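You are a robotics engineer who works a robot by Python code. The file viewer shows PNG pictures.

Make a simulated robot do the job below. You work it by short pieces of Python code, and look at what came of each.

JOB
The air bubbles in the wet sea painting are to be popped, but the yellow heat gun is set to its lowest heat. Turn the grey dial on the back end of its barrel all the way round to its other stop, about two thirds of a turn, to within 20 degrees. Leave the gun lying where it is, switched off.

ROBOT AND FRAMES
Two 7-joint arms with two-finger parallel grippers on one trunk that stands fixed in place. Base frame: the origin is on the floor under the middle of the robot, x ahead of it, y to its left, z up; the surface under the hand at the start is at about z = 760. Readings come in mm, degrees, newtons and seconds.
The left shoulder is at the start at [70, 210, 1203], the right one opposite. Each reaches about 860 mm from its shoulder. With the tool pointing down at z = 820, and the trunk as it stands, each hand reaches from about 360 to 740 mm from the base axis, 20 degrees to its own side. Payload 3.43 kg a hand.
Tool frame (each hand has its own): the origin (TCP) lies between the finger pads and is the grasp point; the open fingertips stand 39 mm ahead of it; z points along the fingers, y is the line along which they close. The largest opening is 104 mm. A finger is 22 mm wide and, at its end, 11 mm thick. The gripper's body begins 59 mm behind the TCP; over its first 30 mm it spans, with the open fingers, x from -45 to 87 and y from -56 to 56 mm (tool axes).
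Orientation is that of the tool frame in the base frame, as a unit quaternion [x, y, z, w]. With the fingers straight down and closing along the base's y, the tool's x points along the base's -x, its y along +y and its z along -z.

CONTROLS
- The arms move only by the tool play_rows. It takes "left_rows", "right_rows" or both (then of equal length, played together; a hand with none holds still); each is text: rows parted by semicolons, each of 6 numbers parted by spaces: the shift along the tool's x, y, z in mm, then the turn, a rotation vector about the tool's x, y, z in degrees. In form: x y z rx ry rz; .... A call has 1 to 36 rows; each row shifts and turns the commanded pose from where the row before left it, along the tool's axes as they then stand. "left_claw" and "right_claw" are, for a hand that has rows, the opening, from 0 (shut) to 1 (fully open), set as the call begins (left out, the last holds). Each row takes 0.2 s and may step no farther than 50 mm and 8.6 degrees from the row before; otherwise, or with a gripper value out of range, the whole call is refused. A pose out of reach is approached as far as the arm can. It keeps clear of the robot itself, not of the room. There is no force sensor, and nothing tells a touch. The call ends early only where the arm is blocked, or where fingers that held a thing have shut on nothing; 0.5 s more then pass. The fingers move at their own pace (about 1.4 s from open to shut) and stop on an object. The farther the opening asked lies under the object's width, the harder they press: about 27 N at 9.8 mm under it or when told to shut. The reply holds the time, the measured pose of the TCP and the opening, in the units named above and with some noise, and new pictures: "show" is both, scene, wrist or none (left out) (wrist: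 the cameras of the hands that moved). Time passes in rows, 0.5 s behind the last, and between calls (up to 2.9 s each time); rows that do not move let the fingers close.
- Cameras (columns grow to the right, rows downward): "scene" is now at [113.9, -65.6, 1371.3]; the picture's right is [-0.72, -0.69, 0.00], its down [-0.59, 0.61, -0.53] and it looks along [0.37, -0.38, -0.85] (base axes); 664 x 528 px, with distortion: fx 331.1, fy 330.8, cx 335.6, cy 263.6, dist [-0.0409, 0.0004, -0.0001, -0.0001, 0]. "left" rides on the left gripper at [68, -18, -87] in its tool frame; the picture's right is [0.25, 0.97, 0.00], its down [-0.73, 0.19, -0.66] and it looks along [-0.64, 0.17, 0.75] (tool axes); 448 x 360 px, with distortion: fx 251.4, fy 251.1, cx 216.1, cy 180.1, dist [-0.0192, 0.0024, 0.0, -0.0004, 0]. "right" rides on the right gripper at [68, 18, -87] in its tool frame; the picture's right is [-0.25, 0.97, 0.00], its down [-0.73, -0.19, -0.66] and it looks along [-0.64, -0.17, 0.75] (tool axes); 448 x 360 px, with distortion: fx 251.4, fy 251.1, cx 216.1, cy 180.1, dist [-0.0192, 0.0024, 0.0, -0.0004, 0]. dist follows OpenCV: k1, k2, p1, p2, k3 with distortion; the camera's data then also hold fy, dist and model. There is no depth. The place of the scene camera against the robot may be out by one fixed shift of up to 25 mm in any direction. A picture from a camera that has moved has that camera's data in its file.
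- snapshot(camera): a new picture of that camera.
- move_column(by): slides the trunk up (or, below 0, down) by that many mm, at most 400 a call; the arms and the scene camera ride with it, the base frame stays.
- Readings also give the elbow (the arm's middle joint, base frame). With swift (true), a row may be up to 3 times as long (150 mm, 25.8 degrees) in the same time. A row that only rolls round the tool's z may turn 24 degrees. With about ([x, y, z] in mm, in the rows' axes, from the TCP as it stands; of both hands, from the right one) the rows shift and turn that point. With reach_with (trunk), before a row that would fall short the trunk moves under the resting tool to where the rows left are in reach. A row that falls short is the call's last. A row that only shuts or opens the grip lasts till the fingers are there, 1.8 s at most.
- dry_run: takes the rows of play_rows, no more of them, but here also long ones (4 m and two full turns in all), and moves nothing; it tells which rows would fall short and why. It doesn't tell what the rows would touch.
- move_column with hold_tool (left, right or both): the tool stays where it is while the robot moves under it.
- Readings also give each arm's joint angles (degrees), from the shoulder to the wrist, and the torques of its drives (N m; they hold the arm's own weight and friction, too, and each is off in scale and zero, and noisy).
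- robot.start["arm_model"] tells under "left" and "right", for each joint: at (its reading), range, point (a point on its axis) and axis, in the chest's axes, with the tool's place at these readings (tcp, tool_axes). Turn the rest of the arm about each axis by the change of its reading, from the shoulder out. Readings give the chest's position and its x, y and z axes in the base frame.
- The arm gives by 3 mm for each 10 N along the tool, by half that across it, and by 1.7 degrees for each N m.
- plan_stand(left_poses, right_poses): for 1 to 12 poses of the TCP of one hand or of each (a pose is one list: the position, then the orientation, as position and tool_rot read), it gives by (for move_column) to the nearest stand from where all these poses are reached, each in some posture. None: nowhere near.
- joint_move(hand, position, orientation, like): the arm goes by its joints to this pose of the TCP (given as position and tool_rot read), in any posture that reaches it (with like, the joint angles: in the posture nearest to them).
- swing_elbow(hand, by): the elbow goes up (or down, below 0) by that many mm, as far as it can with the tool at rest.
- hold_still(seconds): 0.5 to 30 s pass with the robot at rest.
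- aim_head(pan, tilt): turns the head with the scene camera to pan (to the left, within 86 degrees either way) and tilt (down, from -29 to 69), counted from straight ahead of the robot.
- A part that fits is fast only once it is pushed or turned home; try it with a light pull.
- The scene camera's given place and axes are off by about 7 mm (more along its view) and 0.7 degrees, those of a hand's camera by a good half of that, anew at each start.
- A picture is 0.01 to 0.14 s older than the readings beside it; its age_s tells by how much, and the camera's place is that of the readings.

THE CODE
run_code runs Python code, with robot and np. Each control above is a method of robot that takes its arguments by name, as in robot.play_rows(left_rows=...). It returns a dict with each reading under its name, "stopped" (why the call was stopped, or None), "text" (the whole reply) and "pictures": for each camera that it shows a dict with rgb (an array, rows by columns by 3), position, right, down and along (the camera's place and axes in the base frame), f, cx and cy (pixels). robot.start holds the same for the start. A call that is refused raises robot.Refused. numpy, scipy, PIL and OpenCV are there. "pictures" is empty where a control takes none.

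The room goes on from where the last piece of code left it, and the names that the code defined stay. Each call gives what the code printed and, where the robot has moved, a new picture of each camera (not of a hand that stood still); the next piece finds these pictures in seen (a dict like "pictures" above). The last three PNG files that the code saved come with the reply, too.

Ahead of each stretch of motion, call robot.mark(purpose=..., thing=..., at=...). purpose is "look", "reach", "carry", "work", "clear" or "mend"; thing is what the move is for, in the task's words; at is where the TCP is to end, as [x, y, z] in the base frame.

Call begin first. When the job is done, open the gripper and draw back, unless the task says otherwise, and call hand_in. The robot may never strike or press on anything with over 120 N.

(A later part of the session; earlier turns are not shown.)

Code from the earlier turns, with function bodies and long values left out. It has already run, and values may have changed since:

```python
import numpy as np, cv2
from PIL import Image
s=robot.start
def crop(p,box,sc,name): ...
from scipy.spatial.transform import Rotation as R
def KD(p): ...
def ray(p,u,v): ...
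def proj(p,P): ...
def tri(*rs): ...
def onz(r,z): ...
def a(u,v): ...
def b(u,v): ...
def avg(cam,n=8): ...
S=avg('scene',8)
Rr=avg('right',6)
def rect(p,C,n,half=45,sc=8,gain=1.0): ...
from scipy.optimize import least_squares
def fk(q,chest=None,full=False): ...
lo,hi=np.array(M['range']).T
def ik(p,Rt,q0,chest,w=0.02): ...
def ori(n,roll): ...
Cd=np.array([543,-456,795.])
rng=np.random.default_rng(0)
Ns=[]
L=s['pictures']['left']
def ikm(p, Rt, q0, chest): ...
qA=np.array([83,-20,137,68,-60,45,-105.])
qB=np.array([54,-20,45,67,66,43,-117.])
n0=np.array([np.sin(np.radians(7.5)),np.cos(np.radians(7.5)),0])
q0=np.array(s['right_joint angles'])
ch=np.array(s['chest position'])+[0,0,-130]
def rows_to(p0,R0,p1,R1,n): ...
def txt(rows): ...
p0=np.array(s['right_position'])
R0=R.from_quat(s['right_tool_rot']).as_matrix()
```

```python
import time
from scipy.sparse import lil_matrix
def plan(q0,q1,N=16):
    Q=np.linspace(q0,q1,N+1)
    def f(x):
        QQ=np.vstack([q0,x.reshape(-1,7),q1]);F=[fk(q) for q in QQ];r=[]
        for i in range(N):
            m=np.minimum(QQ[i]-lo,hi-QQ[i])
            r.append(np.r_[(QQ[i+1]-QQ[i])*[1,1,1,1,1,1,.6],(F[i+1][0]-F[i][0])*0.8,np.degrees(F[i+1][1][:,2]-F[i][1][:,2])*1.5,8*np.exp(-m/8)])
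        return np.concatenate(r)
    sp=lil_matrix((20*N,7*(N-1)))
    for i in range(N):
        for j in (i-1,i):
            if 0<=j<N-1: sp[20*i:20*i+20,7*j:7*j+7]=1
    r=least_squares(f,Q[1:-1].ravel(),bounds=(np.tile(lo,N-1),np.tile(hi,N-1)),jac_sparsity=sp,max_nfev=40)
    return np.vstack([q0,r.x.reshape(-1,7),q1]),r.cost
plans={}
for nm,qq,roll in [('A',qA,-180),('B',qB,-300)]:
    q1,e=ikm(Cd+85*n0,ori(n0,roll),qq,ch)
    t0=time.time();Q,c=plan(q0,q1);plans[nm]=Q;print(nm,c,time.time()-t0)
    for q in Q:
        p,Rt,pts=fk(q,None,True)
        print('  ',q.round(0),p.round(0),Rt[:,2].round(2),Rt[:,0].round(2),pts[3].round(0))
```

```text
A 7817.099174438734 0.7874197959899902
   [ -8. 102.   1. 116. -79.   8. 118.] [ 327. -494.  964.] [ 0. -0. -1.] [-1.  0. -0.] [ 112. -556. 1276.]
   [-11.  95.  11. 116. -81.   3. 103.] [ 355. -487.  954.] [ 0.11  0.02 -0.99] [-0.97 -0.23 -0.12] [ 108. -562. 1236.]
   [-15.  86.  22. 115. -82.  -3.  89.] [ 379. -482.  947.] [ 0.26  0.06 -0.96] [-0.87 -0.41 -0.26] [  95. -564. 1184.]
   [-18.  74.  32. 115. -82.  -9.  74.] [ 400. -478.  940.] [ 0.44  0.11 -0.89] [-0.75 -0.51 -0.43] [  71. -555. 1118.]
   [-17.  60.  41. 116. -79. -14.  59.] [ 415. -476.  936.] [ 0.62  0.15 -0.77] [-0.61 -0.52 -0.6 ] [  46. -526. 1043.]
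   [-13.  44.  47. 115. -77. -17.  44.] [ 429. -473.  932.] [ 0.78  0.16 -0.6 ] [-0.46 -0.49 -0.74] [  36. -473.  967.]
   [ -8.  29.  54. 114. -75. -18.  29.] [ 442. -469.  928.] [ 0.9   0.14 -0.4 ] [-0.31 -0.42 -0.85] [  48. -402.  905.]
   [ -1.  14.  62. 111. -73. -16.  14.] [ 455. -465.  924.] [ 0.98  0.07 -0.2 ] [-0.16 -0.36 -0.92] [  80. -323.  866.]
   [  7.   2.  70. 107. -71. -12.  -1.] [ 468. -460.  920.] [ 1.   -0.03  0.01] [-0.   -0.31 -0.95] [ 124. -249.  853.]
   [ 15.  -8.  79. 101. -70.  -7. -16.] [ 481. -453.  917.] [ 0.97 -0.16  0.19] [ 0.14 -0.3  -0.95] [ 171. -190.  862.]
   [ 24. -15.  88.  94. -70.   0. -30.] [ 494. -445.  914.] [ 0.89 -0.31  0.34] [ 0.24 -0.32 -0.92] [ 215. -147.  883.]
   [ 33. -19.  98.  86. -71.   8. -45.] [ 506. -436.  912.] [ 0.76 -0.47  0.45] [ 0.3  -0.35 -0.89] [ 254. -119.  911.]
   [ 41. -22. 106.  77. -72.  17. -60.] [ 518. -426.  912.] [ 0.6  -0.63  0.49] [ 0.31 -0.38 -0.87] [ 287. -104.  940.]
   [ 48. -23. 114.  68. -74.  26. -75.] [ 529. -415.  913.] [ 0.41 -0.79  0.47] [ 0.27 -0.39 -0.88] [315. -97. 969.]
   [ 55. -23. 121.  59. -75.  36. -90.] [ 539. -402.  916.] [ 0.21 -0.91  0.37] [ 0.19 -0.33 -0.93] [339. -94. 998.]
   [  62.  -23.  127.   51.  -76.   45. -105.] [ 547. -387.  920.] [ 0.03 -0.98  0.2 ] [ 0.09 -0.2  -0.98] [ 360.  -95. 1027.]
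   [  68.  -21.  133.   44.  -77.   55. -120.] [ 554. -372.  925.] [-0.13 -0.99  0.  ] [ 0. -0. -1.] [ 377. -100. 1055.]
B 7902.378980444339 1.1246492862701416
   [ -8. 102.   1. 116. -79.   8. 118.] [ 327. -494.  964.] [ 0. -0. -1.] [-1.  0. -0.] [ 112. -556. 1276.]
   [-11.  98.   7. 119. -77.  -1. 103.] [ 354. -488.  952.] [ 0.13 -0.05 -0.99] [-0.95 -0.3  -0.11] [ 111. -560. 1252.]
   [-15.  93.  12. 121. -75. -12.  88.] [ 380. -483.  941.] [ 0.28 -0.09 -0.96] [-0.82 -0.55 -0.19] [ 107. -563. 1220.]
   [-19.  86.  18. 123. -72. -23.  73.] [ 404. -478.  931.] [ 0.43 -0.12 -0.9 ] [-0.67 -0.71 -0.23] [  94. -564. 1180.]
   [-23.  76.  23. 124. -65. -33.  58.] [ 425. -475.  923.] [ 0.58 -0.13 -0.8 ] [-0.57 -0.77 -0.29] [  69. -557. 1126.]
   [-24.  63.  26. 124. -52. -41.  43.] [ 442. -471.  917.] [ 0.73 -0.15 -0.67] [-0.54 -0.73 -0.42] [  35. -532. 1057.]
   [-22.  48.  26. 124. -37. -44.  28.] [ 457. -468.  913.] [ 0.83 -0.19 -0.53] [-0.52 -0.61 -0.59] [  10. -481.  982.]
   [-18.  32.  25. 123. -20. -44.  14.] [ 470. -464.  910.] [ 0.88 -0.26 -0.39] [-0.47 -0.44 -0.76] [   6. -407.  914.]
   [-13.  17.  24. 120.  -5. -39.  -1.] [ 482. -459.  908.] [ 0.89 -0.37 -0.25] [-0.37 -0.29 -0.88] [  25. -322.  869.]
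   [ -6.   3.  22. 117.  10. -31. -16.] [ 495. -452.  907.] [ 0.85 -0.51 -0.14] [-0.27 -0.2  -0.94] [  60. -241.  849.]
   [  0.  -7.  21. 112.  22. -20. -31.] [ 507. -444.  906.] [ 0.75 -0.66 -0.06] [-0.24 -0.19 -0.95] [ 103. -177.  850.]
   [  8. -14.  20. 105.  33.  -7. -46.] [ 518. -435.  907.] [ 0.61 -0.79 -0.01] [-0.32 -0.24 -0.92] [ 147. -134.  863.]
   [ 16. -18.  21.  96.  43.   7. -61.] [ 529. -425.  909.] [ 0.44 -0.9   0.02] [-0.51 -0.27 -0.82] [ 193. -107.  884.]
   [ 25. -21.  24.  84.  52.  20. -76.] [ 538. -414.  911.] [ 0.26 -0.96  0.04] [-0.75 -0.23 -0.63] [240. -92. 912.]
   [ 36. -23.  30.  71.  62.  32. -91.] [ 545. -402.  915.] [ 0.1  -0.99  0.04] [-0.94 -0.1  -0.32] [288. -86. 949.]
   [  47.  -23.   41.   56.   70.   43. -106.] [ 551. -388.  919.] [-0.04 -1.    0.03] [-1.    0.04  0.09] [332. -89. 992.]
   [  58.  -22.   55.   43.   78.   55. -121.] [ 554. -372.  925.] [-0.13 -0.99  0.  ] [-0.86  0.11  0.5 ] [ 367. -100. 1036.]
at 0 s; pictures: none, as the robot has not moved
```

```python
from scipy.interpolate import CubicSpline
def plan(q0,q1,N=16,we=0.8):
    Q=np.linspace(q0,q1,N+1)
    def f(x):
        QQ=np.vstack([q0,x.reshape(-1,7),q1]);F=[fk(q,None,True) for q in QQ];r=[]
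        for i in range(N):
            m=np.minimum(QQ[i]-lo,hi-QQ[i])
            r.append(np.r_[(QQ[i+1]-QQ[i])*[1,1,1,1,1,1,.6],(F[i+1][0]-F[i][0])*0.8,np.degrees(F[i+1][1][:,2]-F[i][1][:,2])*2,14*np.exp(-m/8),we*(F[i+1][2][3]-F[i][2][3]),max(0,925-F[i][0][2])])
        return np.concatenate(r)
    k=24;sp=lil_matrix((k*N,7*(N-1)))
    for i in range(N):
        for j in (i-1,i):
            if 0<=j<N-1: sp[k*i:k*i+k,7*j:7*j+7]=1
    r=least_squares(f,Q[1:-1].ravel(),bounds=(np.tile(lo,N-1),np.tile(hi,N-1)),jac_sparsity=sp,max_nfev=80)
    return np.vstack([q0,r.x.reshape(-1,7),q1]),r.cost
def rows_from(poses):
    return [np.r_[Ra.T@(pb-pa),np.degrees(R.from_matrix(Ra.T@Rb).as_rotvec())] for (pa,Ra),(pb,Rb) in zip(poses[:-1],poses[1:])]
def rowsQ(Q,n):
    cs=CubicSpline(np.linspace(0,1,len(Q)),Q);off=p0-fk(Q[0])[0]
    P=[(p0,R0)]+[(fk(cs(t))[0]+off*(1-t),R.from_matrix(fk(cs(t))[1]).as_matrix()) for t in np.linspace(0,1,n+1)[1:]]
    return rows_from(P)
for nm,qq,roll in [('A',qA,-180),('B',qB,-300)]:
    q1,e=ikm(Cd+85*n0,ori(n0,roll),qq,ch)
    Q,c=plan(q0,q1);plans[nm+'2']=Q;print(nm,c)
    for q in Q:
        p,Rt,pts=fk(q,None,True)
        print('  ',q.round(0),p.round(0),Rt[:,2].round(2),Rt[:,0].round(2),pts[3].round(0))
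for k,Q in plans.items():
    rw=rowsQ(Q,36);print(k,max(np.linalg.norm(r[3:]) for r in rw),sum(np.linalg.norm(r[3:]) for r in rw))
    try: print(robot.dry_run(right_rows=txt(rw),left_rows=txt([[0,130/36,0,0,0,0]]*36))['text'])
    except Exception as e: print(e)
```

```text
A 26717.32003377788
   [ -8. 102.   1. 116. -79.   8. 118.] [ 327. -494.  964.] [ 0. -0. -1.] [-1.  0. -0.] [ 112. -556. 1276.]
   [ -3.  95.   2. 106. -77.  11. 103.] [ 368. -497.  957.] [ 0.14  0.16 -0.98] [-0.99 -0.07 -0.15] [ 103. -563. 1233.]
   [  3.  87.   2.  96. -76.  14.  89.] [ 407. -502.  952.] [ 0.28  0.32 -0.91] [-0.94 -0.11 -0.33] [ 103. -564. 1186.]
   [  8.  79.   3.  85. -76.  17.  74.] [ 443. -506.  948.] [ 0.42  0.45 -0.79] [-0.85 -0.11 -0.52] [ 111. -558. 1140.]
   [ 12.  70.   7.  74. -76.  21.  59.] [ 477. -509.  944.] [ 0.56  0.55 -0.62] [-0.71 -0.07 -0.7 ] [ 125. -545. 1096.]
   [ 15.  62.  12.  63. -76.  24.  44.] [ 507. -512.  939.] [ 0.68  0.6  -0.41] [-0.53  0.02 -0.85] [ 142. -525. 1055.]
   [ 18.  53.  19.  52. -77.  27.  29.] [ 533. -512.  935.] [ 0.79  0.59 -0.17] [-0.29  0.13 -0.95] [ 163. -499. 1018.]
   [ 21.  45.  28.  42. -77.  29.  14.] [ 556. -510.  931.] [0.87 0.49 0.09] [-0.03  0.24 -0.97] [ 185. -468.  987.]
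   [ 25.  36.  38.  33. -77.  32.  -1.] [ 575. -504.  927.] [0.89 0.32 0.33] [ 0.23  0.31 -0.92] [ 209. -433.  962.]
   [ 28.  28.  50.  27. -76.  36. -16.] [ 590. -496.  925.] [0.85 0.08 0.52] [ 0.47  0.31 -0.82] [ 232. -394.  944.]
   [ 32.  19.  62.  22. -76.  39. -30.] [ 600. -485.  925.] [ 0.76 -0.19  0.63] [ 0.65  0.23 -0.72] [ 255. -351.  933.]
   [ 36.  11.  74.  20. -76.  43. -45.] [ 605. -472.  925.] [ 0.62 -0.45  0.64] [ 0.75  0.1  -0.65] [ 279. -305.  930.]
   [ 41.   3.  86.  21. -76.  46. -60.] [ 604. -458.  926.] [ 0.46 -0.67  0.58] [ 0.75 -0.05 -0.66] [ 303. -258.  937.]
   [ 46.  -4.  97.  24. -77.  49. -75.] [ 598. -441.  927.] [ 0.29 -0.84  0.46] [ 0.67 -0.17 -0.73] [ 325. -212.  953.]
   [ 52. -11. 109.  29. -77.  52. -90.] [ 588. -422.  927.] [ 0.13 -0.94  0.31] [ 0.5  -0.21 -0.84] [ 346. -169.  980.]
   [  60.  -17.  121.   36.  -78.   54. -105.] [ 573. -399.  926.] [-0.01 -0.99  0.15] [ 0.27 -0.15 -0.95] [ 364. -132. 1014.]
   [  68.  -21.  133.   44.  -77.   55. -120.] [ 554. -372.  925.] [-0.13 -0.99  0.  ] [ 0. -0. -1.] [ 377. -100. 1055.]
B 27100.10060276379
   [ -8. 102.   1. 116. -79.   8. 118.] [ 327. -494.  964.] [ 0. -0. -1.] [-1.  0. -0.] [ 112. -556. 1276.]
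   [ -1.  96.  -2. 104. -75.  17. 103.] [ 365. -494.  956.] [ 0.12  0.24 -0.96] [-0.99 -0.03 -0.13] [ 103. -563. 1237.]
   [  6.  89.  -6.  91. -73.  26.  88.] [ 399. -495.  951.] [ 0.25  0.46 -0.85] [-0.95 -0.04 -0.31] [ 103. -564. 1195.]
   [ 12.  82. -11.  79. -70.  36.  73.] [ 432. -495.  945.] [ 0.39  0.63 -0.67] [-0.86 -0.02 -0.51] [ 113. -560. 1154.]
   [ 17.  75. -14.  66. -67.  47.  58.] [ 463. -494.  940.] [ 0.51  0.74 -0.44] [-0.69  0.06 -0.72] [ 129. -549. 1115.]
   [ 20.  67. -17.  55. -63.  58.  43.] [ 491. -493.  935.] [ 0.62  0.77 -0.17] [-0.44  0.15 -0.89] [ 150. -533. 1078.]
   [ 23.  60. -18.  45. -56.  70.  28.] [ 516. -491.  931.] [0.69 0.72 0.1 ] [-0.08  0.21 -0.97] [ 172. -511. 1042.]
   [ 26.  51. -18.  36. -46.  81.  14.] [ 537. -489.  929.] [0.71 0.61 0.35] [ 0.33  0.15 -0.93] [ 197. -481. 1010.]
   [ 28.  43. -13.  27. -33.  89.  -1.] [ 555. -486.  927.] [0.68 0.46 0.57] [ 0.67 -0.07 -0.74] [ 223. -444.  983.]
   [ 31.  33.  -5.  20. -18.  94. -16.] [ 569. -481.  925.] [0.63 0.27 0.73] [ 0.75 -0.45 -0.48] [ 250. -403.  963.]
   [ 34.  24.   7.  16.  -1.  96. -31.] [ 578. -473.  925.] [0.55 0.05 0.83] [ 0.5  -0.82 -0.28] [ 276. -358.  952.]
   [ 37.  15.  20.  15.  18.  96. -46.] [ 584. -462.  924.] [ 0.46 -0.19  0.86] [-0.02 -0.98 -0.21] [ 299. -312.  949.]
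   [ 41.   7.  33.  17.  35.  93. -61.] [ 586. -450.  924.] [ 0.37 -0.44  0.82] [-0.54 -0.82 -0.19] [ 319. -266.  954.]
   [ 45.  -2.  42.  21.  51.  88. -76.] [ 584. -435.  925.] [ 0.26 -0.66  0.7 ] [-0.88 -0.45 -0.11] [ 337. -219.  966.]
   [ 49.  -9.  49.  27.  63.  79. -91.] [ 577. -417.  925.] [ 0.13 -0.85  0.52] [-0.99 -0.11  0.08] [ 351. -176.  985.]
   [  53.  -16.   52.   34.   72.   68. -106.] [ 567. -396.  925.] [-0.   -0.96  0.28] [-0.95  0.09  0.31] [ 361. -136. 1009.]
   [  58.  -22.   55.   43.   78.   55. -121.] [ 554. -372.  925.] [-0.13 -0.99  0.  ] [-0.86  0.11  0.5 ] [ 367. -100. 1036.]
A 7.150661496016856 223.88383158305672
left hand would fall short: row 31, 34 (row 31: joint 3, 4 at its end (1 is at the shoulder); short by 3.0 mm and 1.0 degrees; the last pose is in reach with the trunk moved by 50.0 mm; with reach_with the robot looks for a place from which the rows are in reach)
right hand would fall short: row 35, 36 (row 35: the arm would meet the robot's body; short by 8.0 mm and 7.0 degrees; another posture of the arm reaches the last pose; with reach_with the robot looks for a place from which the rows are in reach)
B 11.445861372490173 269.2714443286531
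left hand would fall short: row 32, 33, 34, 35, 36 (row 32: joint 3, 4 at its end (1 is at the shoulder); short by 5.0 mm and 1.0 degrees; the last pose is in reach with the trunk moved by 50.0 mm; with reach_with the robot looks for a place from which the rows are in reach)
right hand would fall short: row 34, 35, 36 (row 34: the arm would meet the robot's body; short by 10.0 mm and 14.0 degrees; another posture of the arm reaches the last pose; with reach_with the robot looks for a place from which the rows are in reach)
A2 8.948082374806267 265.96392247723793
left hand would fall short: row 31, 32, 33, 34, 35, 36 (row 31: joint 3, 4 at its end (1 is at the shoulder); short by 3.0 mm and 1.0 degrees; the last pose is in reach with the trunk moved by 50.0 mm; with reach_with the robot looks for a place from which the rows are in reach)
right hand would fall short: row 36 (row 36: the arm would meet the robot's body; short by 3.0 mm and 2.0 degrees; another posture of the arm reaches the last pose; with reach_with the robot looks for a place from which the rows are in reach)
B2 14.708048188832771 391.9892226597412
left hand would fall short: row 32, 33, 34, 35, 36 (row 32: joint 3, 4 at its end (1 is at the shoulder); short by 6.0 mm and 1.0 degrees; the last pose is in reach with the trunk moved by 50.0 mm; with reach_with the robot looks for a place from which the rows are in reach)
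right hand would fall short: row 10, 11, 12, 13, 14, 15, 16, 17, 18, 19, 20, 21, 22, 23, 24, 25, 26, 27, 28, 29, 30, 31, 32, 33, 34, 35, 36 (row 10: joint 1 at its end (1 is at the shoulder); short by 11.0 mm and 7.0 degrees; another posture of the arm reaches the last pose; with reach_with the robot looks for a place from which the rows are in reach)
at 0 s; pictures: scene
```

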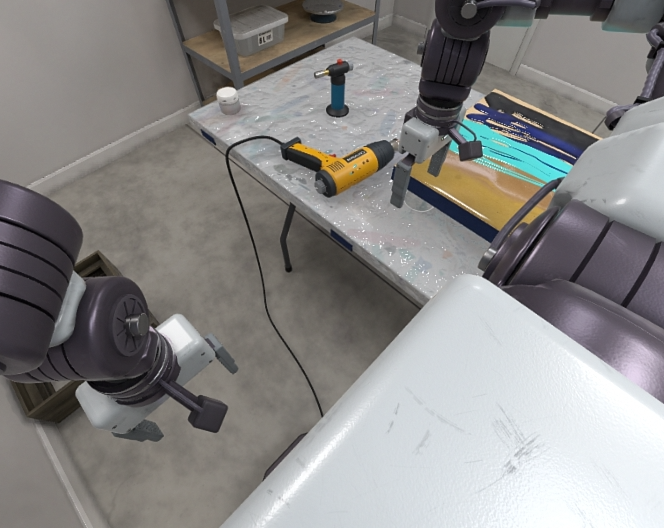

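```python
boxes=[((-400,-1300,0),(1080,-420,760)),((490,-720,0),(720,-450,835)),((-100,-1000,0),(425,-565,875)),((650,-830,0),(800,-680,970)),((-400,-1300,0),(180,-430,930))]
def bd(P,b):
    l,h=np.array(b[0]),np.array(b[1]);d=np.maximum(l-P,P-h)
    return np.linalg.norm(np.maximum(d,0))+min(d.max(),0)
def spheres(p,Rt,pts):
    return [(p+Rt@[0,0,25],45),(p+Rt@[0,0,-90],70),(p+Rt@[75,18,-95],35),(pts[5],60),(pts[4],60),((pts[4]+pts[3])/2,60),(pts[3],65)]
def clr(F): return np.array([min(bd(P,b) for b in boxes)-r for P,r in spheres(*F)])
def plan(q0,q1,N=16,we=0.5):
    Q=np.linspace(q0,q1,N+1)
    def f(x):
        QQ=np.vstack([q0,x.reshape(-1,7),q1]);F=[fk(q,None,True) for q in QQ];r=[]
        for i in range(N):
            m=np.minimum(QQ[i]-lo,hi-QQ[i])
            r.append(np.r_[(QQ[i+1]-QQ[i])*[1,1,1,1,1,1,.4],(F[i+1][0]-F[i][0])*0.8,np.degrees(F[i+1][1][:,2]-F[i][1][:,2])*2,np.degrees(F[i+1][1][:,0]-F[i][1][:,0])*1,14*np.exp(-m/8),we*(F[i+1][2][3]-F[i][2][3]),1.5*np.maximum(0,65-clr(F[i]))])
        return np.concatenate(r)
    k=33;sp=lil_matrix((k*N,7*(N-1)))
    for i in range(N):
        for j in (i-1,i):
            if 0<=j<N-1: sp[k*i:k*i+k,7*j:7*j+7]=1
    r=least_squares(f,Q[1:-1].ravel(),bounds=(np.tile(lo,N-1),np.tile(hi,N-1)),jac_sparsity=sp,max_nfev=80)
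    return np.vstack([q0,r.x.reshape(-1,7),q1]),r.cost
for dz in [-105,-120]:
    ch=np.array(s['chest position'])+[0,0,dz]
    q1,e=ikm(Cd+70*n0,ori(n0,-180),qA,ch)
    Q,c=plan(q0,q1);plans[dz]=Q;print(dz,c)
    for q in Q:
        F=fk(q,None,True);p,Rt,pts=F
        print('  ',q.round(0),p.round(0),Rt[:,2].round(2),pts[3].round(0),clr(F).min().round(0))
    rw=rowsQ(Q,30);print(max(np.linalg.norm(r[3:]) for r in rw),sum(np.linalg.norm(r[3:]) for r in rw))
    print(robot.dry_run(right_rows=txt(rw+[[0,0,42,0,0,0],[0,0,0,0,0,125],[0,0,0,0,0,125],[0,0,-60,0,0,0]]))['text'])
```

```text
-105 23109.132886108448
   [ -8. 102.   1. 116. -79.   8. 118.] [ 327. -494.  964.] [ 0. -0. -1.] [ 112. -556. 1276.] 51.0
   [  1.  96.   2. 114. -78.   5. 115.] [ 374. -491.  975.] [ 0.2   0.05 -0.98] [ 101. -562. 1241.] 62.0
   [  9.  88.   0. 109. -78.  -1. 110.] [ 420. -495.  981.] [ 0.36  0.09 -0.93] [ 103. -564. 1199.] 65.0
   [ 17.  80.  -0. 104. -78.  -6. 104.] [ 466. -499.  988.] [ 0.5   0.11 -0.86] [ 118. -559. 1156.] 81.0
   [ 24.  72.   1.  97. -79. -13.  97.] [ 512. -503.  996.] [ 0.61  0.11 -0.79] [ 144. -547. 1115.] 96.0
   [ 30.  62.   5.  89. -80. -20.  88.] [ 557. -507. 1005.] [ 0.69  0.12 -0.71] [ 179. -525. 1079.] 84.0
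   [ 36.  52.  13.  81. -82. -29.  76.] [ 597. -510. 1015.] [ 0.76  0.12 -0.64] [ 221. -494. 1049.] 61.0
   [ 40.  39.  30.  74. -84. -41.  61.] [ 629. -510. 1022.] [ 0.84  0.13 -0.53] [ 264. -445. 1018.] 56.0
   [ 40.  25.  50.  78. -80. -48.  43.] [ 641. -506. 1022.] [ 0.93  0.1  -0.36] [ 288. -380.  979.] 64.0
   [ 42.  12.  66.  82. -75. -48.  24.] [ 643. -499. 1019.] [ 0.99  0.04 -0.16] [ 310. -312.  960.] 78.0
   [ 46.   1.  81.  84. -71. -41.   6.] [ 642. -487. 1014.] [ 1.   -0.07  0.05] [ 330. -244.  960.] 69.0
   [ 51.  -9.  93.  85. -68. -31.  -9.] [ 639. -472. 1008.] [ 0.94 -0.24  0.23] [ 345. -184.  976.] 62.0
   [ 55. -16. 105.  81. -66. -15. -28.] [ 634. -453.  996.] [ 0.81 -0.45  0.37] [ 354. -138.  999.] 61.0
   [ 59. -20. 115.  71. -67.   4. -53.] [ 623. -435.  977.] [ 0.6  -0.68  0.42] [ 360. -114. 1017.] 60.0
   [ 61. -20. 122.  58. -70.  23. -77.] [ 604. -421.  952.] [ 0.36 -0.86  0.35] [ 363. -111. 1024.] 67.0
   [ 62. -20. 125.  47. -73.  42. -99.] [ 581. -403.  932.] [ 0.1  -0.97  0.21] [ 366. -113. 1028.] 60.0
   [  62.  -18.  126.   37.  -75.   60. -119.] [ 552. -387.  900.] [-0.13 -0.99  0.  ] [ 368. -120. 1027.] 31.0
12.12131219384135 212.36888370789822
right hand would fall short: row 33, 34 (row 33: the arm would meet the robot's body; short by 0.0 mm and 66.0 degrees; another posture of the arm reaches the last pose; with reach_with the robot looks for a place from which the rows are in reach)
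-120 22675.257166821517
   [ -8. 102.   1. 116. -79.   8. 118.] [ 327. -494.  964.] [ 0. -0. -1.] [ 112. -556. 1276.] 51.0
   [  1.  96.   2. 114. -78.   4. 116.] [ 373. -491.  975.] [ 0.19  0.05 -0.98] [ 101. -562. 1242.] 62.0
   [  9.  89.   0. 110. -78.  -1. 112.] [ 419. -496.  981.] [ 0.36  0.07 -0.93] [ 103. -564. 1201.] 64.0
   [ 17.  81.  -1. 104. -78.  -8. 106.] [ 464. -503.  987.] [ 0.5   0.08 -0.86] [ 117. -560. 1158.] 78.0
   [ 24.  72.   1.  98. -79. -14.  99.] [ 510. -508.  994.] [ 0.6   0.08 -0.8 ] [ 143. -547. 1117.] 94.0
   [ 30.  63.   5.  90. -81. -22.  91.] [ 553. -514. 1002.] [ 0.68  0.07 -0.73] [ 177. -526. 1080.] 85.0
   [ 36.  53.  13.  82. -83. -32.  80.] [ 593. -519. 1011.] [ 0.75  0.07 -0.66] [ 219. -495. 1050.] 61.0
   [ 40.  39.  30.  75. -84. -45.  65.] [ 624. -521. 1019.] [ 0.82  0.06 -0.57] [ 263. -447. 1019.] 56.0
   [ 41.  25.  50.  79. -80. -53.  47.] [ 634. -517. 1018.] [ 0.91  0.04 -0.41] [ 289. -382.  980.] 64.0
   [ 43.  12.  67.  83. -76. -54.  27.] [ 635. -511. 1015.] [ 0.97 -0.   -0.23] [ 314. -312.  964.] 85.0
   [ 48.   1.  83.  87. -72. -49.   9.] [ 633. -500. 1010.] [ 0.99 -0.1  -0.03] [ 337. -244.  968.] 73.0
   [ 53.  -9.  97.  89. -68. -39.  -7.] [ 629. -484. 1004.] [ 0.95 -0.26  0.15] [ 354. -184.  988.] 63.0
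   [ 59. -16. 110.  86. -67. -23. -24.] [ 623. -465.  993.] [ 0.84 -0.46  0.28] [ 365. -137. 1015.] 61.0
   [ 64. -20. 122.  78. -67.  -5. -49.] [ 614. -445.  977.] [ 0.64 -0.68  0.35] [ 371. -110. 1038.] 59.0
   [ 66. -21. 129.  66. -70.  15. -73.] [ 598. -429.  954.] [ 0.39 -0.87  0.31] [ 374. -105. 1047.] 65.0
   [ 67. -21. 133.  53. -73.  35. -96.] [ 578. -409.  937.] [ 0.11 -0.98  0.18] [ 376. -105. 1050.] 62.0
   [  67.  -20.  133.   43.  -76.   54. -118.] [ 552. -387.  915.] [-0.13 -0.99  0.  ] [ 377. -110. 1049.] 44.0
11.676686820663775 205.45563440308632
right hand would fall short: row 29, 30, 33, 34 (row 29: the arm would meet the other arm; short by 8.0 mm and 5.0 degrees; another posture of the arm reaches the last pose; with reach_with the robot looks for a place from which the rows are in reach)
at 0 s; pictures: scene
```

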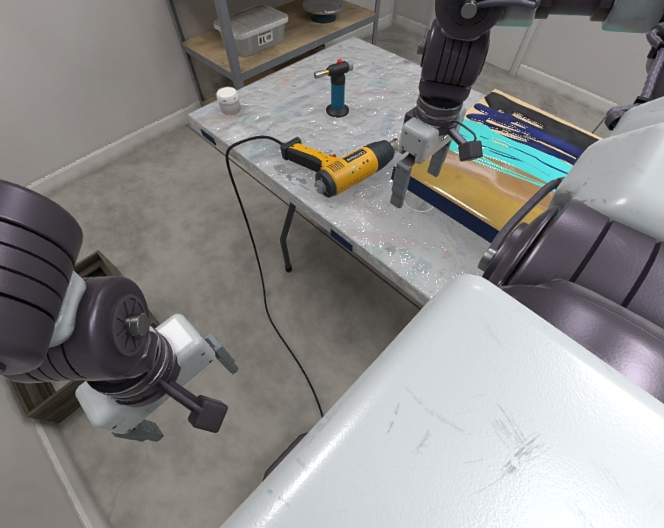

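```python
Q=plans[-105]
def test(dz,left=None,roll0=-180,tot=250,back=70,Q=Q):
    rw=rowsQ(Q,12)[:-1]
    p,Rt=p0.copy(),R0.copy()
    for r in rw: p=p+Rt@r[:3];Rt=Rt@R.from_rotvec(np.radians(r[3:])).as_matrix()
    up=np.array([0,0,-dz])
    P=[(p,Rt),(Cd+back*n0+up,ori(n0,roll0)),(Cd+28*n0+up,ori(n0,roll0))]
    rw+=rows_from(P)+[[0,0,0,0,0,tot/10]]*10+[[0,0,-45,0,0,0]]
    kw={}
    if left is not None: kw['left_rows']=txt([np.r_[np.array(left)/6]]*6+[[0]*6]*(len(rw)-6))
    return robot.dry_run(right_rows=txt(rw),**kw)['text']
for dz in [-70,-90,-105,-130,-160,-200,-250]:
    print(dz,'|',test(dz)[:170]);print('    L|',test(dz,[-30,130,30,0,0,0])[:330])
```

```text
-70 | right hand would fall short: row 8, 9, 10, 11, 12, 13, 14, 15, 16, 17, 18, 19, 20, 21, 22, 23, 24 (row 8: joint 1 at its end (1 is at the shoulder); short by 21.0 mm and 
    L| right hand would fall short: row 8, 9, 10, 11, 12, 13, 14, 15, 16, 17, 18, 19, 20, 21, 22, 23, 24 (row 8: joint 1 at its end (1 is at the shoulder); short by 21.0 mm and 21.0 degrees; another posture of the arm reaches the last pose; with reach_with the robot looks for a place from which the rows are in reach)
-90 | right hand would fall short: row 8, 9, 10, 11, 12, 13, 14, 15, 16, 17, 18, 19, 20, 21, 22, 23, 24 (row 8: joint 1 at its end (1 is at the shoulder); short by 21.0 mm and 
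    L| right hand would fall short: row 8, 9, 10, 11, 12, 13, 14, 15, 16, 17, 18, 19, 20, 21, 22, 23, 24 (row 8: joint 1 at its end (1 is at the shoulder); short by 21.0 mm and 21.0 degrees; another posture of the arm reaches the last pose; with reach_with the robot looks for a place from which the rows are in reach)
-105 | right hand would fall short: row 8, 9, 10, 11, 12, 13, 14, 15, 16, 17, 18, 19, 20, 21, 22, 23, 24 (row 8: joint 1 at its end (1 is at the shoulder); short by 21.0 mm and 
    L| right hand would fall short: row 8, 9, 10, 11, 12, 13, 14, 15, 16, 17, 18, 19, 20, 21, 22, 23, 24 (row 8: joint 1 at its end (1 is at the shoulder); short by 21.0 mm and 21.0 degrees; another posture of the arm reaches the last pose; with reach_with the robot looks for a place from which the rows are in reach)
-130 | right hand would fall short: row 8, 9, 10, 11, 12, 13, 14, 15, 16, 17, 18, 19, 20, 21, 22, 23, 24 (row 8: joint 1 at its end (1 is at the shoulder); short by 21.0 mm and 
    L| right hand would fall short: row 8, 9, 10, 11, 12, 13, 14, 15, 16, 17, 18, 19, 20, 21, 22, 23, 24 (row 8: joint 1 at its end (1 is at the shoulder); short by 21.0 mm and 21.0 degrees; another posture of the arm reaches the last pose; with reach_with the robot looks for a place from which the rows are in reach)
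-160 | right hand would fall short: row 8, 9, 10, 11, 12, 13, 14, 15, 16, 17, 18, 19, 20, 21, 22, 23, 24 (row 8: joint 1 at its end (1 is at the shoulder); short by 21.0 mm and 
    L| right hand would fall short: row 8, 9, 10, 11, 12, 13, 14, 15, 16, 17, 18, 19, 20, 21, 22, 23, 24 (row 8: joint 1 at its end (1 is at the shoulder); short by 21.0 mm and 21.0 degrees; another posture of the arm reaches the last pose; with reach_with the robot looks for a place from which the rows are in reach)
-200 | right hand would fall short: row 8, 9, 10, 11, 12, 13, 14, 15, 16, 17, 18, 19, 20, 21, 22, 23, 24 (row 8: joint 1 at its end (1 is at the shoulder); short by 21.0 mm and 
    L| right hand would fall short: row 8, 9, 10, 11, 12, 13, 14, 15, 16, 17, 18, 19, 20, 21, 22, 23, 24 (row 8: joint 1 at its end (1 is at the shoulder); short by 21.0 mm and 21.0 degrees; the last pose is in reach with the trunk moved by 50.0 mm; with reach_with the robot looks for a place from which the rows are in reach)
-250 | right hand would fall short: row 8, 9, 10, 11, 12, 13, 14, 15, 16, 17, 18, 19, 20, 21, 22, 23, 24 (row 8: joint 1 at its end (1 is at the shoulder); short by 21.0 mm and 
    L| right hand would fall short: row 8, 9, 10, 11, 12, 13, 14, 15, 16, 17, 18, 19, 20, 21, 22, 23, 24 (row 8: joint 1 at its end (1 is at the shoulder); short by 21.0 mm and 21.0 degrees; the last pose is in reach with the trunk moved by 100.0 mm; with reach_with the robot looks for a place from which the rows are in reach)
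at 0 s; pictures: scene
```

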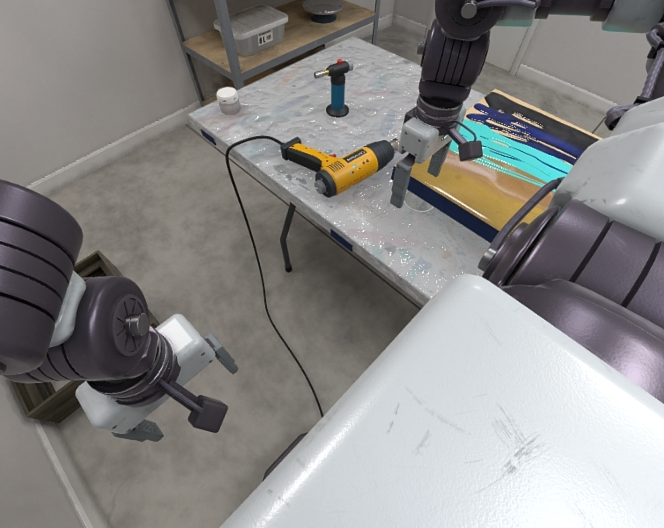

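```python
import re
def short(t): return ' / '.join(l[:5]+' '+l[l.find('(row'):][:110] if '(row' in l else l for l in t.split('\n'))
for key,roll0 in [('A',-180),('B',-300)]:
  for dz in [-70,-100,-130,-160,-200,-250]:
    print(key,dz,'|',short(test(dz,Q=plans[key],roll0=roll0,back=60)));print('      L|',short(test(dz,[-30,130,30,0,0,0],Q=plans[key],roll0=roll0,back=60)))
```

```text
A -70 | right (row 12: the arm would meet the other arm; short by 48.0 mm and 19.0 degrees; another posture of the arm reach
      L| right (row 21: the arm would meet the robot's body; short by 0.0 mm and 8.0 degrees; another posture of the arm reac
A -100 | right (row 12: the arm would meet the other arm; short by 21.0 mm and 18.0 degrees; another posture of the arm reach
      L| right (row 21: the arm would meet the robot's body; short by 0.0 mm and 16.0 degrees; another posture of the arm rea
A -130 | right (row 12: the arm would meet the other arm; short by 9.0 mm and 18.0 degrees; another posture of the arm reache
      L| right (row 21: the arm would meet the robot's body; short by 0.0 mm and 17.0 degrees; another posture of the arm rea
A -160 | right (row 12: the arm would meet the other arm; short by 33.0 mm and 18.0 degrees; another posture of the arm reach
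      L| right (row 12: the arm would meet the robot's body; short by 19.0 mm and 11.0 degrees; another posture of the arm re
A -200 | right (row 12: the arm would meet the other arm; short by 67.0 mm and 18.0 degrees; the last pose is in reach with t
      L| right (row 12: the arm would meet the robot's body; short by 43.0 mm and 12.0 degrees; the last pose is in reach wit
A -250 | right (row 12: the arm would meet the other arm; short by 101.0 mm and 17.0 degrees; the last pose is in reach with 
      L| right (row 12: the arm would meet the robot's body; short by 67.0 mm and 11.0 degrees; the last pose is in reach wit
B -70 | right (row 11: the arm would meet the other arm; short by 6.0 mm and 9.0 degrees; another posture of the arm reaches
      L| right (row 11: the arm would meet the robot's body; short by 2.0 mm and 4.0 degrees; another posture of the arm reac
B -100 | right (row 11: the arm would meet the other arm; short by 6.0 mm and 9.0 degrees; another posture of the arm reaches
      L| right (row 11: the arm would meet the robot's body; short by 2.0 mm and 4.0 degrees; another posture of the arm reac
B -130 | right (row 11: the arm would meet the other arm; short by 6.0 mm and 9.0 degrees; another posture of the arm reaches
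      L| right (row 11: the arm would meet the robot's body; short by 2.0 mm and 4.0 degrees; another posture of the arm reac
B -160 | right (row 11: the arm would meet the other arm; short by 6.0 mm and 9.0 degrees; another posture of the arm reaches
      L| right (row 11: the arm would meet the robot's body; short by 2.0 mm and 4.0 degrees; another posture of the arm reac
B -200 | right (row 11: the arm would meet the other arm; short by 6.0 mm and 9.0 degrees; the last pose is in reach with the
      L| right (row 11: the arm would meet the robot's body; short by 2.0 mm and 4.0 degrees; the last pose is in reach with 
B -250 | right (row 11: the arm would meet the other arm; short by 6.0 mm and 9.0 degrees; the last pose is in reach with the
      L| right (row 11: the arm would meet the robot's body; short by 2.0 mm and 4.0 degrees; the last pose is in reach with
at 0 s; pictures: scene
```

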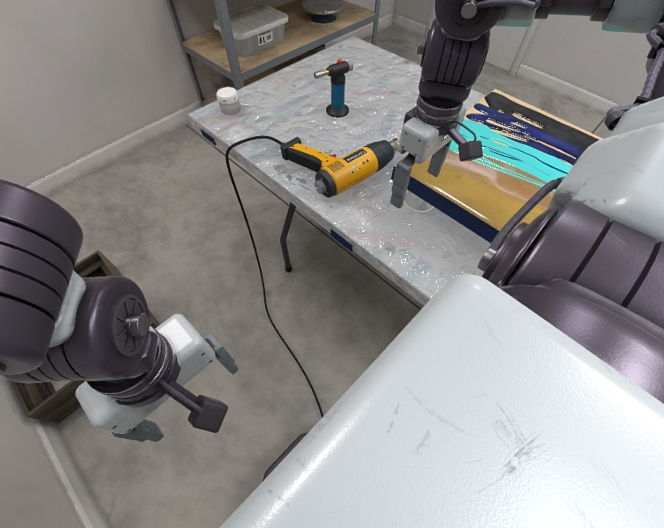

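```python
lo[1]=-19
LEFT=[-30,130,30,0,0,0]
ch=np.array(s['chest position'])+[0,0,-100]
for nm,qq,roll in [('A3',qA,-200),('B3',qB,-270)]:
    q1,e=ikm(Cd+60*n0,ori(n0,roll),qq,ch)
    Q,c=plan(q0,q1,we=0.15);plans[nm]=Q;print(nm,c)
    for q in Q[::2]:
        F=fk(q,None,True);p,Rt,pts=F
        print('  ',q.round(0),p.round(0),Rt[:,2].round(2),pts[3].round(0),clr(F).min().round(0))
    for dz in [-70,-100,-130,-160]:
        for tot in [300,-100]:
            print(dz,tot,short(test(dz,LEFT,Q=Q,roll0=roll,back=60,tot=tot)))
```

```text
A3 17189.598753909933
   [ -8. 102.   1. 116. -79.   8. 118.] [ 327. -494.  964.] [ 0. -0. -1.] [ 112. -556. 1276.] 51.0
   [ -2.  98.   4. 120. -75.  -4. 120.] [ 386. -491.  981.] [ 0.28 -0.07 -0.96] [ 104. -561. 1252.] 65.0
   [  2.  87.   7. 120. -75. -21. 116.] [ 441. -497.  994.] [ 0.53 -0.15 -0.84] [ 102. -564. 1193.] 76.0
   [  8.  72.  12. 119. -76. -39. 107.] [ 492. -501. 1009.] [ 0.72 -0.23 -0.66] [ 115. -548. 1103.] 108.0
   [ 27.  15.  52. 115. -79. -68.  49.] [ 542. -499. 1015.] [ 0.85 -0.33 -0.41] [ 244. -321.  912.] 60.0
   [ 52. -13.  97. 112. -70. -54.  -5.] [ 550. -490.  999.] [ 0.92 -0.38 -0.1 ] [ 347. -156.  983.] 73.0
   [ 75. -19. 138.  98. -70. -25. -46.] [ 568. -464.  975.] [ 0.7  -0.7   0.14] [ 397. -113. 1096.] 61.0
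   [ 73. -19. 143.  66. -73.  17. -94.] [ 573. -436.  944.] [ 0.23 -0.96  0.18] [ 391. -111. 1081.] 65.0
   [  61.  -16.  127.   34.  -78.   59. -141.] [ 551. -397.  895.] [-0.13 -0.99  0.  ] [ 366. -134. 1018.] 22.0
-70 300 right (row 21: the arm would meet the robot's body; short by 0.0 mm and 28.0 degrees; another posture of the arm rea
-70 -100 every row is in reach
-100 300 right (row 20: the arm would meet the robot's body; short by 0.0 mm and 6.0 degrees; another posture of the arm reac
-100 -100 every row is in reach
-130 300 right (row 20: the arm would meet the robot's body; short by 1.0 mm and 8.0 degrees; another posture of the arm reac
-130 -100 every row is in reach
-160 300 right (row 12: the arm would meet the robot's body; short by 6.0 mm and 4.0 degrees; another posture of the arm reac
-160 -100 right (row 12: the arm would meet the robot's body; short by 6.0 mm and 4.0 degrees; another posture of the arm reac
B3 15123.96626963299
   [ -8. 102.   1. 116. -79.   8. 118.] [ 327. -494.  964.] [ 0. -0. -1.] [ 112. -556. 1276.] 51.0
   [  5. 101. -11. 125. -64. -13. 109.] [ 395. -482.  970.] [ 0.39 -0.11 -0.91] [  96. -559. 1265.] 63.0
   [ 14.  93. -28. 125. -43. -40.  89.] [ 459. -488.  962.] [ 0.68 -0.25 -0.69] [  97. -564. 1214.] 66.0
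   [ 24.  79. -44. 119. -10. -65.  54.] [ 524. -492.  956.] [ 0.77 -0.46 -0.45] [ 127. -553. 1130.] 65.0
   [ 37.  61. -58. 105.  33. -78.   8.] [ 586. -492.  958.] [ 0.67 -0.65 -0.37] [ 201. -507. 1057.] 63.0
   [ 37.  29. -39.  80.  79. -62. -55.] [ 632. -486.  955.] [ 0.53 -0.78 -0.32] [ 284. -367.  965.] 61.0
   [ 38.   3.  -6.  68.  79. -20. -80.] [ 617. -464.  949.] [ 0.32 -0.93 -0.18] [ 313. -222.  942.] 65.0
   [ 47. -13.  23.  53.  77.  21. -87.] [ 590. -433.  944.] [ 0.05 -1.   -0.04] [ 347. -141.  988.] 63.0
   [ 59. -16.  62.  33.  78.  59. -85.] [ 551. -397.  895.] [-0.13 -0.99  0.  ] [ 377. -136. 1035.] 22.0
-70 300 right (row 10: joint 6 at its end (1 is at the shoulder); short by 7.0 mm and 3.0 degrees; another posture of the ar
-70 -100 right (row 10: joint 6 at its end (1 is at the shoulder); short by 7.0 mm and 3.0 degrees; another posture of the ar
-100 300 right (row 10: joint 6 at its end (1 is at the shoulder); short by 7.0 mm and 3.0 degrees; another posture of the ar
-100 -100 right (row 10: joint 6 at its end (1 is at the shoulder); short by 7.0 mm and 3.0 degrees; another posture of the ar
-130 300 right (row 10: joint 6 at its end (1 is at the shoulder); short by 7.0 mm and 3.0 degrees; another posture of the ar
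-130 -100 right (row 10: joint 6 at its end (1 is at the shoulder); short by 7.0 mm and 3.0 degrees; another posture of the ar
-160 300 right (row 10: joint 6 at its end (1 is at the shoulder); short by 7.0 mm and 3.0 degrees; another posture of the ar
-160 -100 right (row 10: joint 6 at its end (1 is at the shoulder); short by 7.0 mm and 3.0 degrees; another posture of the ar
at 0 s; pictures: scene
```

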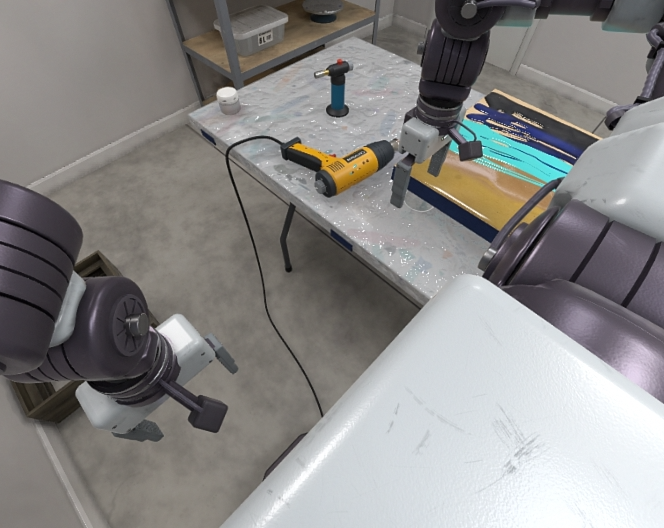

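```python
def test2(dz,Q,rolls,back=60,n=14,left=LEFT):
    rw=rowsQ(Q,n)[:-1]
    p,Rt=p0.copy(),R0.copy()
    for r in rw: p=p+Rt@r[:3];Rt=Rt@R.from_rotvec(np.radians(r[3:])).as_matrix()
    up=np.array([0,0,-dz])
    P=[(p,Rt),(Cd+back*n0+up,ori(n0,rolls[0])),(Cd+28*n0+up,ori(n0,rolls[0]))]
    rw+=rows_from(P);lab={}
    for r0,r1 in zip(rolls[:-1],rolls[1:]):
        rw.append([0,0,0,0,0,r1-r0]);lab[len(rw)]=r1
    t=robot.dry_run(right_rows=txt(rw),left_rows=txt([np.r_[np.array(left)/6]]*6+[[0]*6]*(len(rw)-6)))['text']
    m=re.search(r'\(row (\d+)',t)
    return (lab.get(int(m.group(1))) if m else None),short(t)
for dz in [-70,-100,-130]:
    for rolls in [[-200,-240,-180,-120,-60,-20,10],[-200,-270,-180,-120,-60,-20,10],[-200,-300,-240,-180,-120,-60,-20,10],[-200,-300,-340,-380]]:
        print(dz,rolls[1:3],test2(dz,plans['A3'],rolls))
```

```text
-70 [-240, -180] (None, 'every row is in reach')
-70 [-270, -180] (None, 'every row is in reach')
-70 [-300, -240] (None, 'every row is in reach')
-70 [-300, -340] (-380, 'right (row 18: joint 7 at its end (1 is at the shoulder); short by 1.0 mm and 14.0 degrees; another posture of the a')
-100 [-240, -180] (10, "right (row 21: the arm would meet the robot's body; short by 0.0 mm and 6.0 degrees; another posture of the arm reac")
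-100 [-270, -180] (10, "right (row 21: the arm would meet the robot's body; short by 0.0 mm and 6.0 degrees; another posture of the arm reac")
-100 [-300, -240] (10, "right (row 22: the arm would meet the robot's body; short by 0.0 mm and 7.0 degrees; another posture of the arm reac")
-100 [-300, -340] (-380, 'right (row 18: joint 5, 7 at its end (1 is at the shoulder); short by 1.0 mm and 17.0 degrees; another posture of th')
-130 [-240, -180] (10, "right (row 21: the arm would meet the robot's body; short by 0.0 mm and 7.0 degrees; another posture of the arm reac")
-130 [-270, -180] (10, "right (row 21: the arm would meet the robot's body; short by 0.0 mm and 7.0 degrees; another posture of the arm reac")
-130 [-300, -240] (10, "right (row 22: the arm would meet the robot's body; short by 0.0 mm and 7.0 degrees; another posture of the arm reac")
-130 [-300, -340] (-380, 'right (row 18: joint 5, 7 at its end (1 is at the shoulder); short by 1.0 mm and 28.0 degrees; another posture of th')
at 0 s; pictures: scene
```

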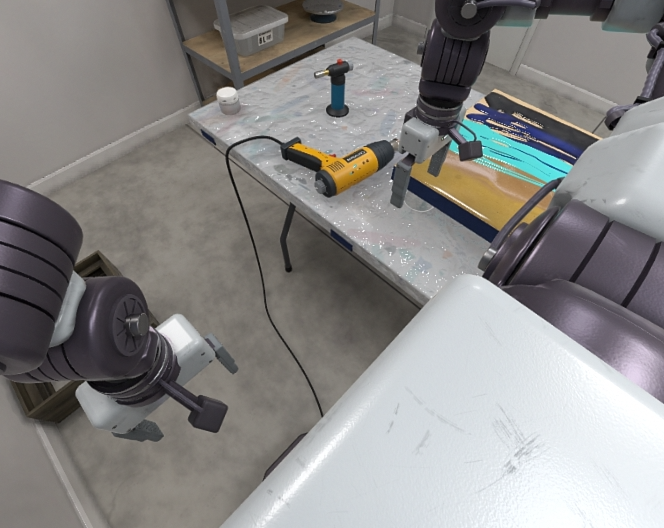

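```python
def rectp(p,O,U,V,ur,vr,sc=6,gain=1.5,grid=10):
    us=np.arange(ur[0],ur[1],1/sc);vs=np.arange(vr[1],vr[0],-1/sc)
    X,Y=np.meshgrid(us,vs);P=O+X[...,None]*U+Y[...,None]*V
    uv=proj(p,P.reshape(-1,3)).reshape(*X.shape,2).astype(np.float32)
    im=np.clip(cv2.remap(p['rgb'],uv[...,0],uv[...,1],cv2.INTER_CUBIC)*gain,0,255).astype(np.uint8)
    if grid:
        for u in range(int(np.ceil(ur[0]/grid))*grid,int(ur[1]),grid):
            cv2.putText(im,str(u),(int((u-ur[0])*sc)-8,12),0,0.4,(255,0,0),1)
            for v in range(int(np.ceil(vr[0]/grid))*grid,int(vr[1]),grid):
                cv2.circle(im,(int((u-ur[0])*sc),int((vr[1]-v)*sc)),1,(255,0,0),-1)
                cv2.putText(im,str(v),(0,int((vr[1]-v)*sc)+4),0,0.4,(255,0,0),1)
    return im
Image.fromarray(rectp(Rr,p0+R0@[11,0,0],R0[:,1],R0[:,2],(-95,95),(-65,55),7)).save('a.png')
crop(S,(370,110,490,220),8,'b.png')
crop(S,(70,300,250,450),6,'c.png')
print(R0.T@(Rr['position']-p0),R0.T@Rr['right'],R0.T@Rr['along'])
```

```text
[ 69.30672319  18.36159328 -84.86159328] [-0.25036259  0.96820266 -0.00100266] [-0.63543886 -0.16353096  0.75463096]
at 0 s; pictures: a.png, b.png, c.png
```

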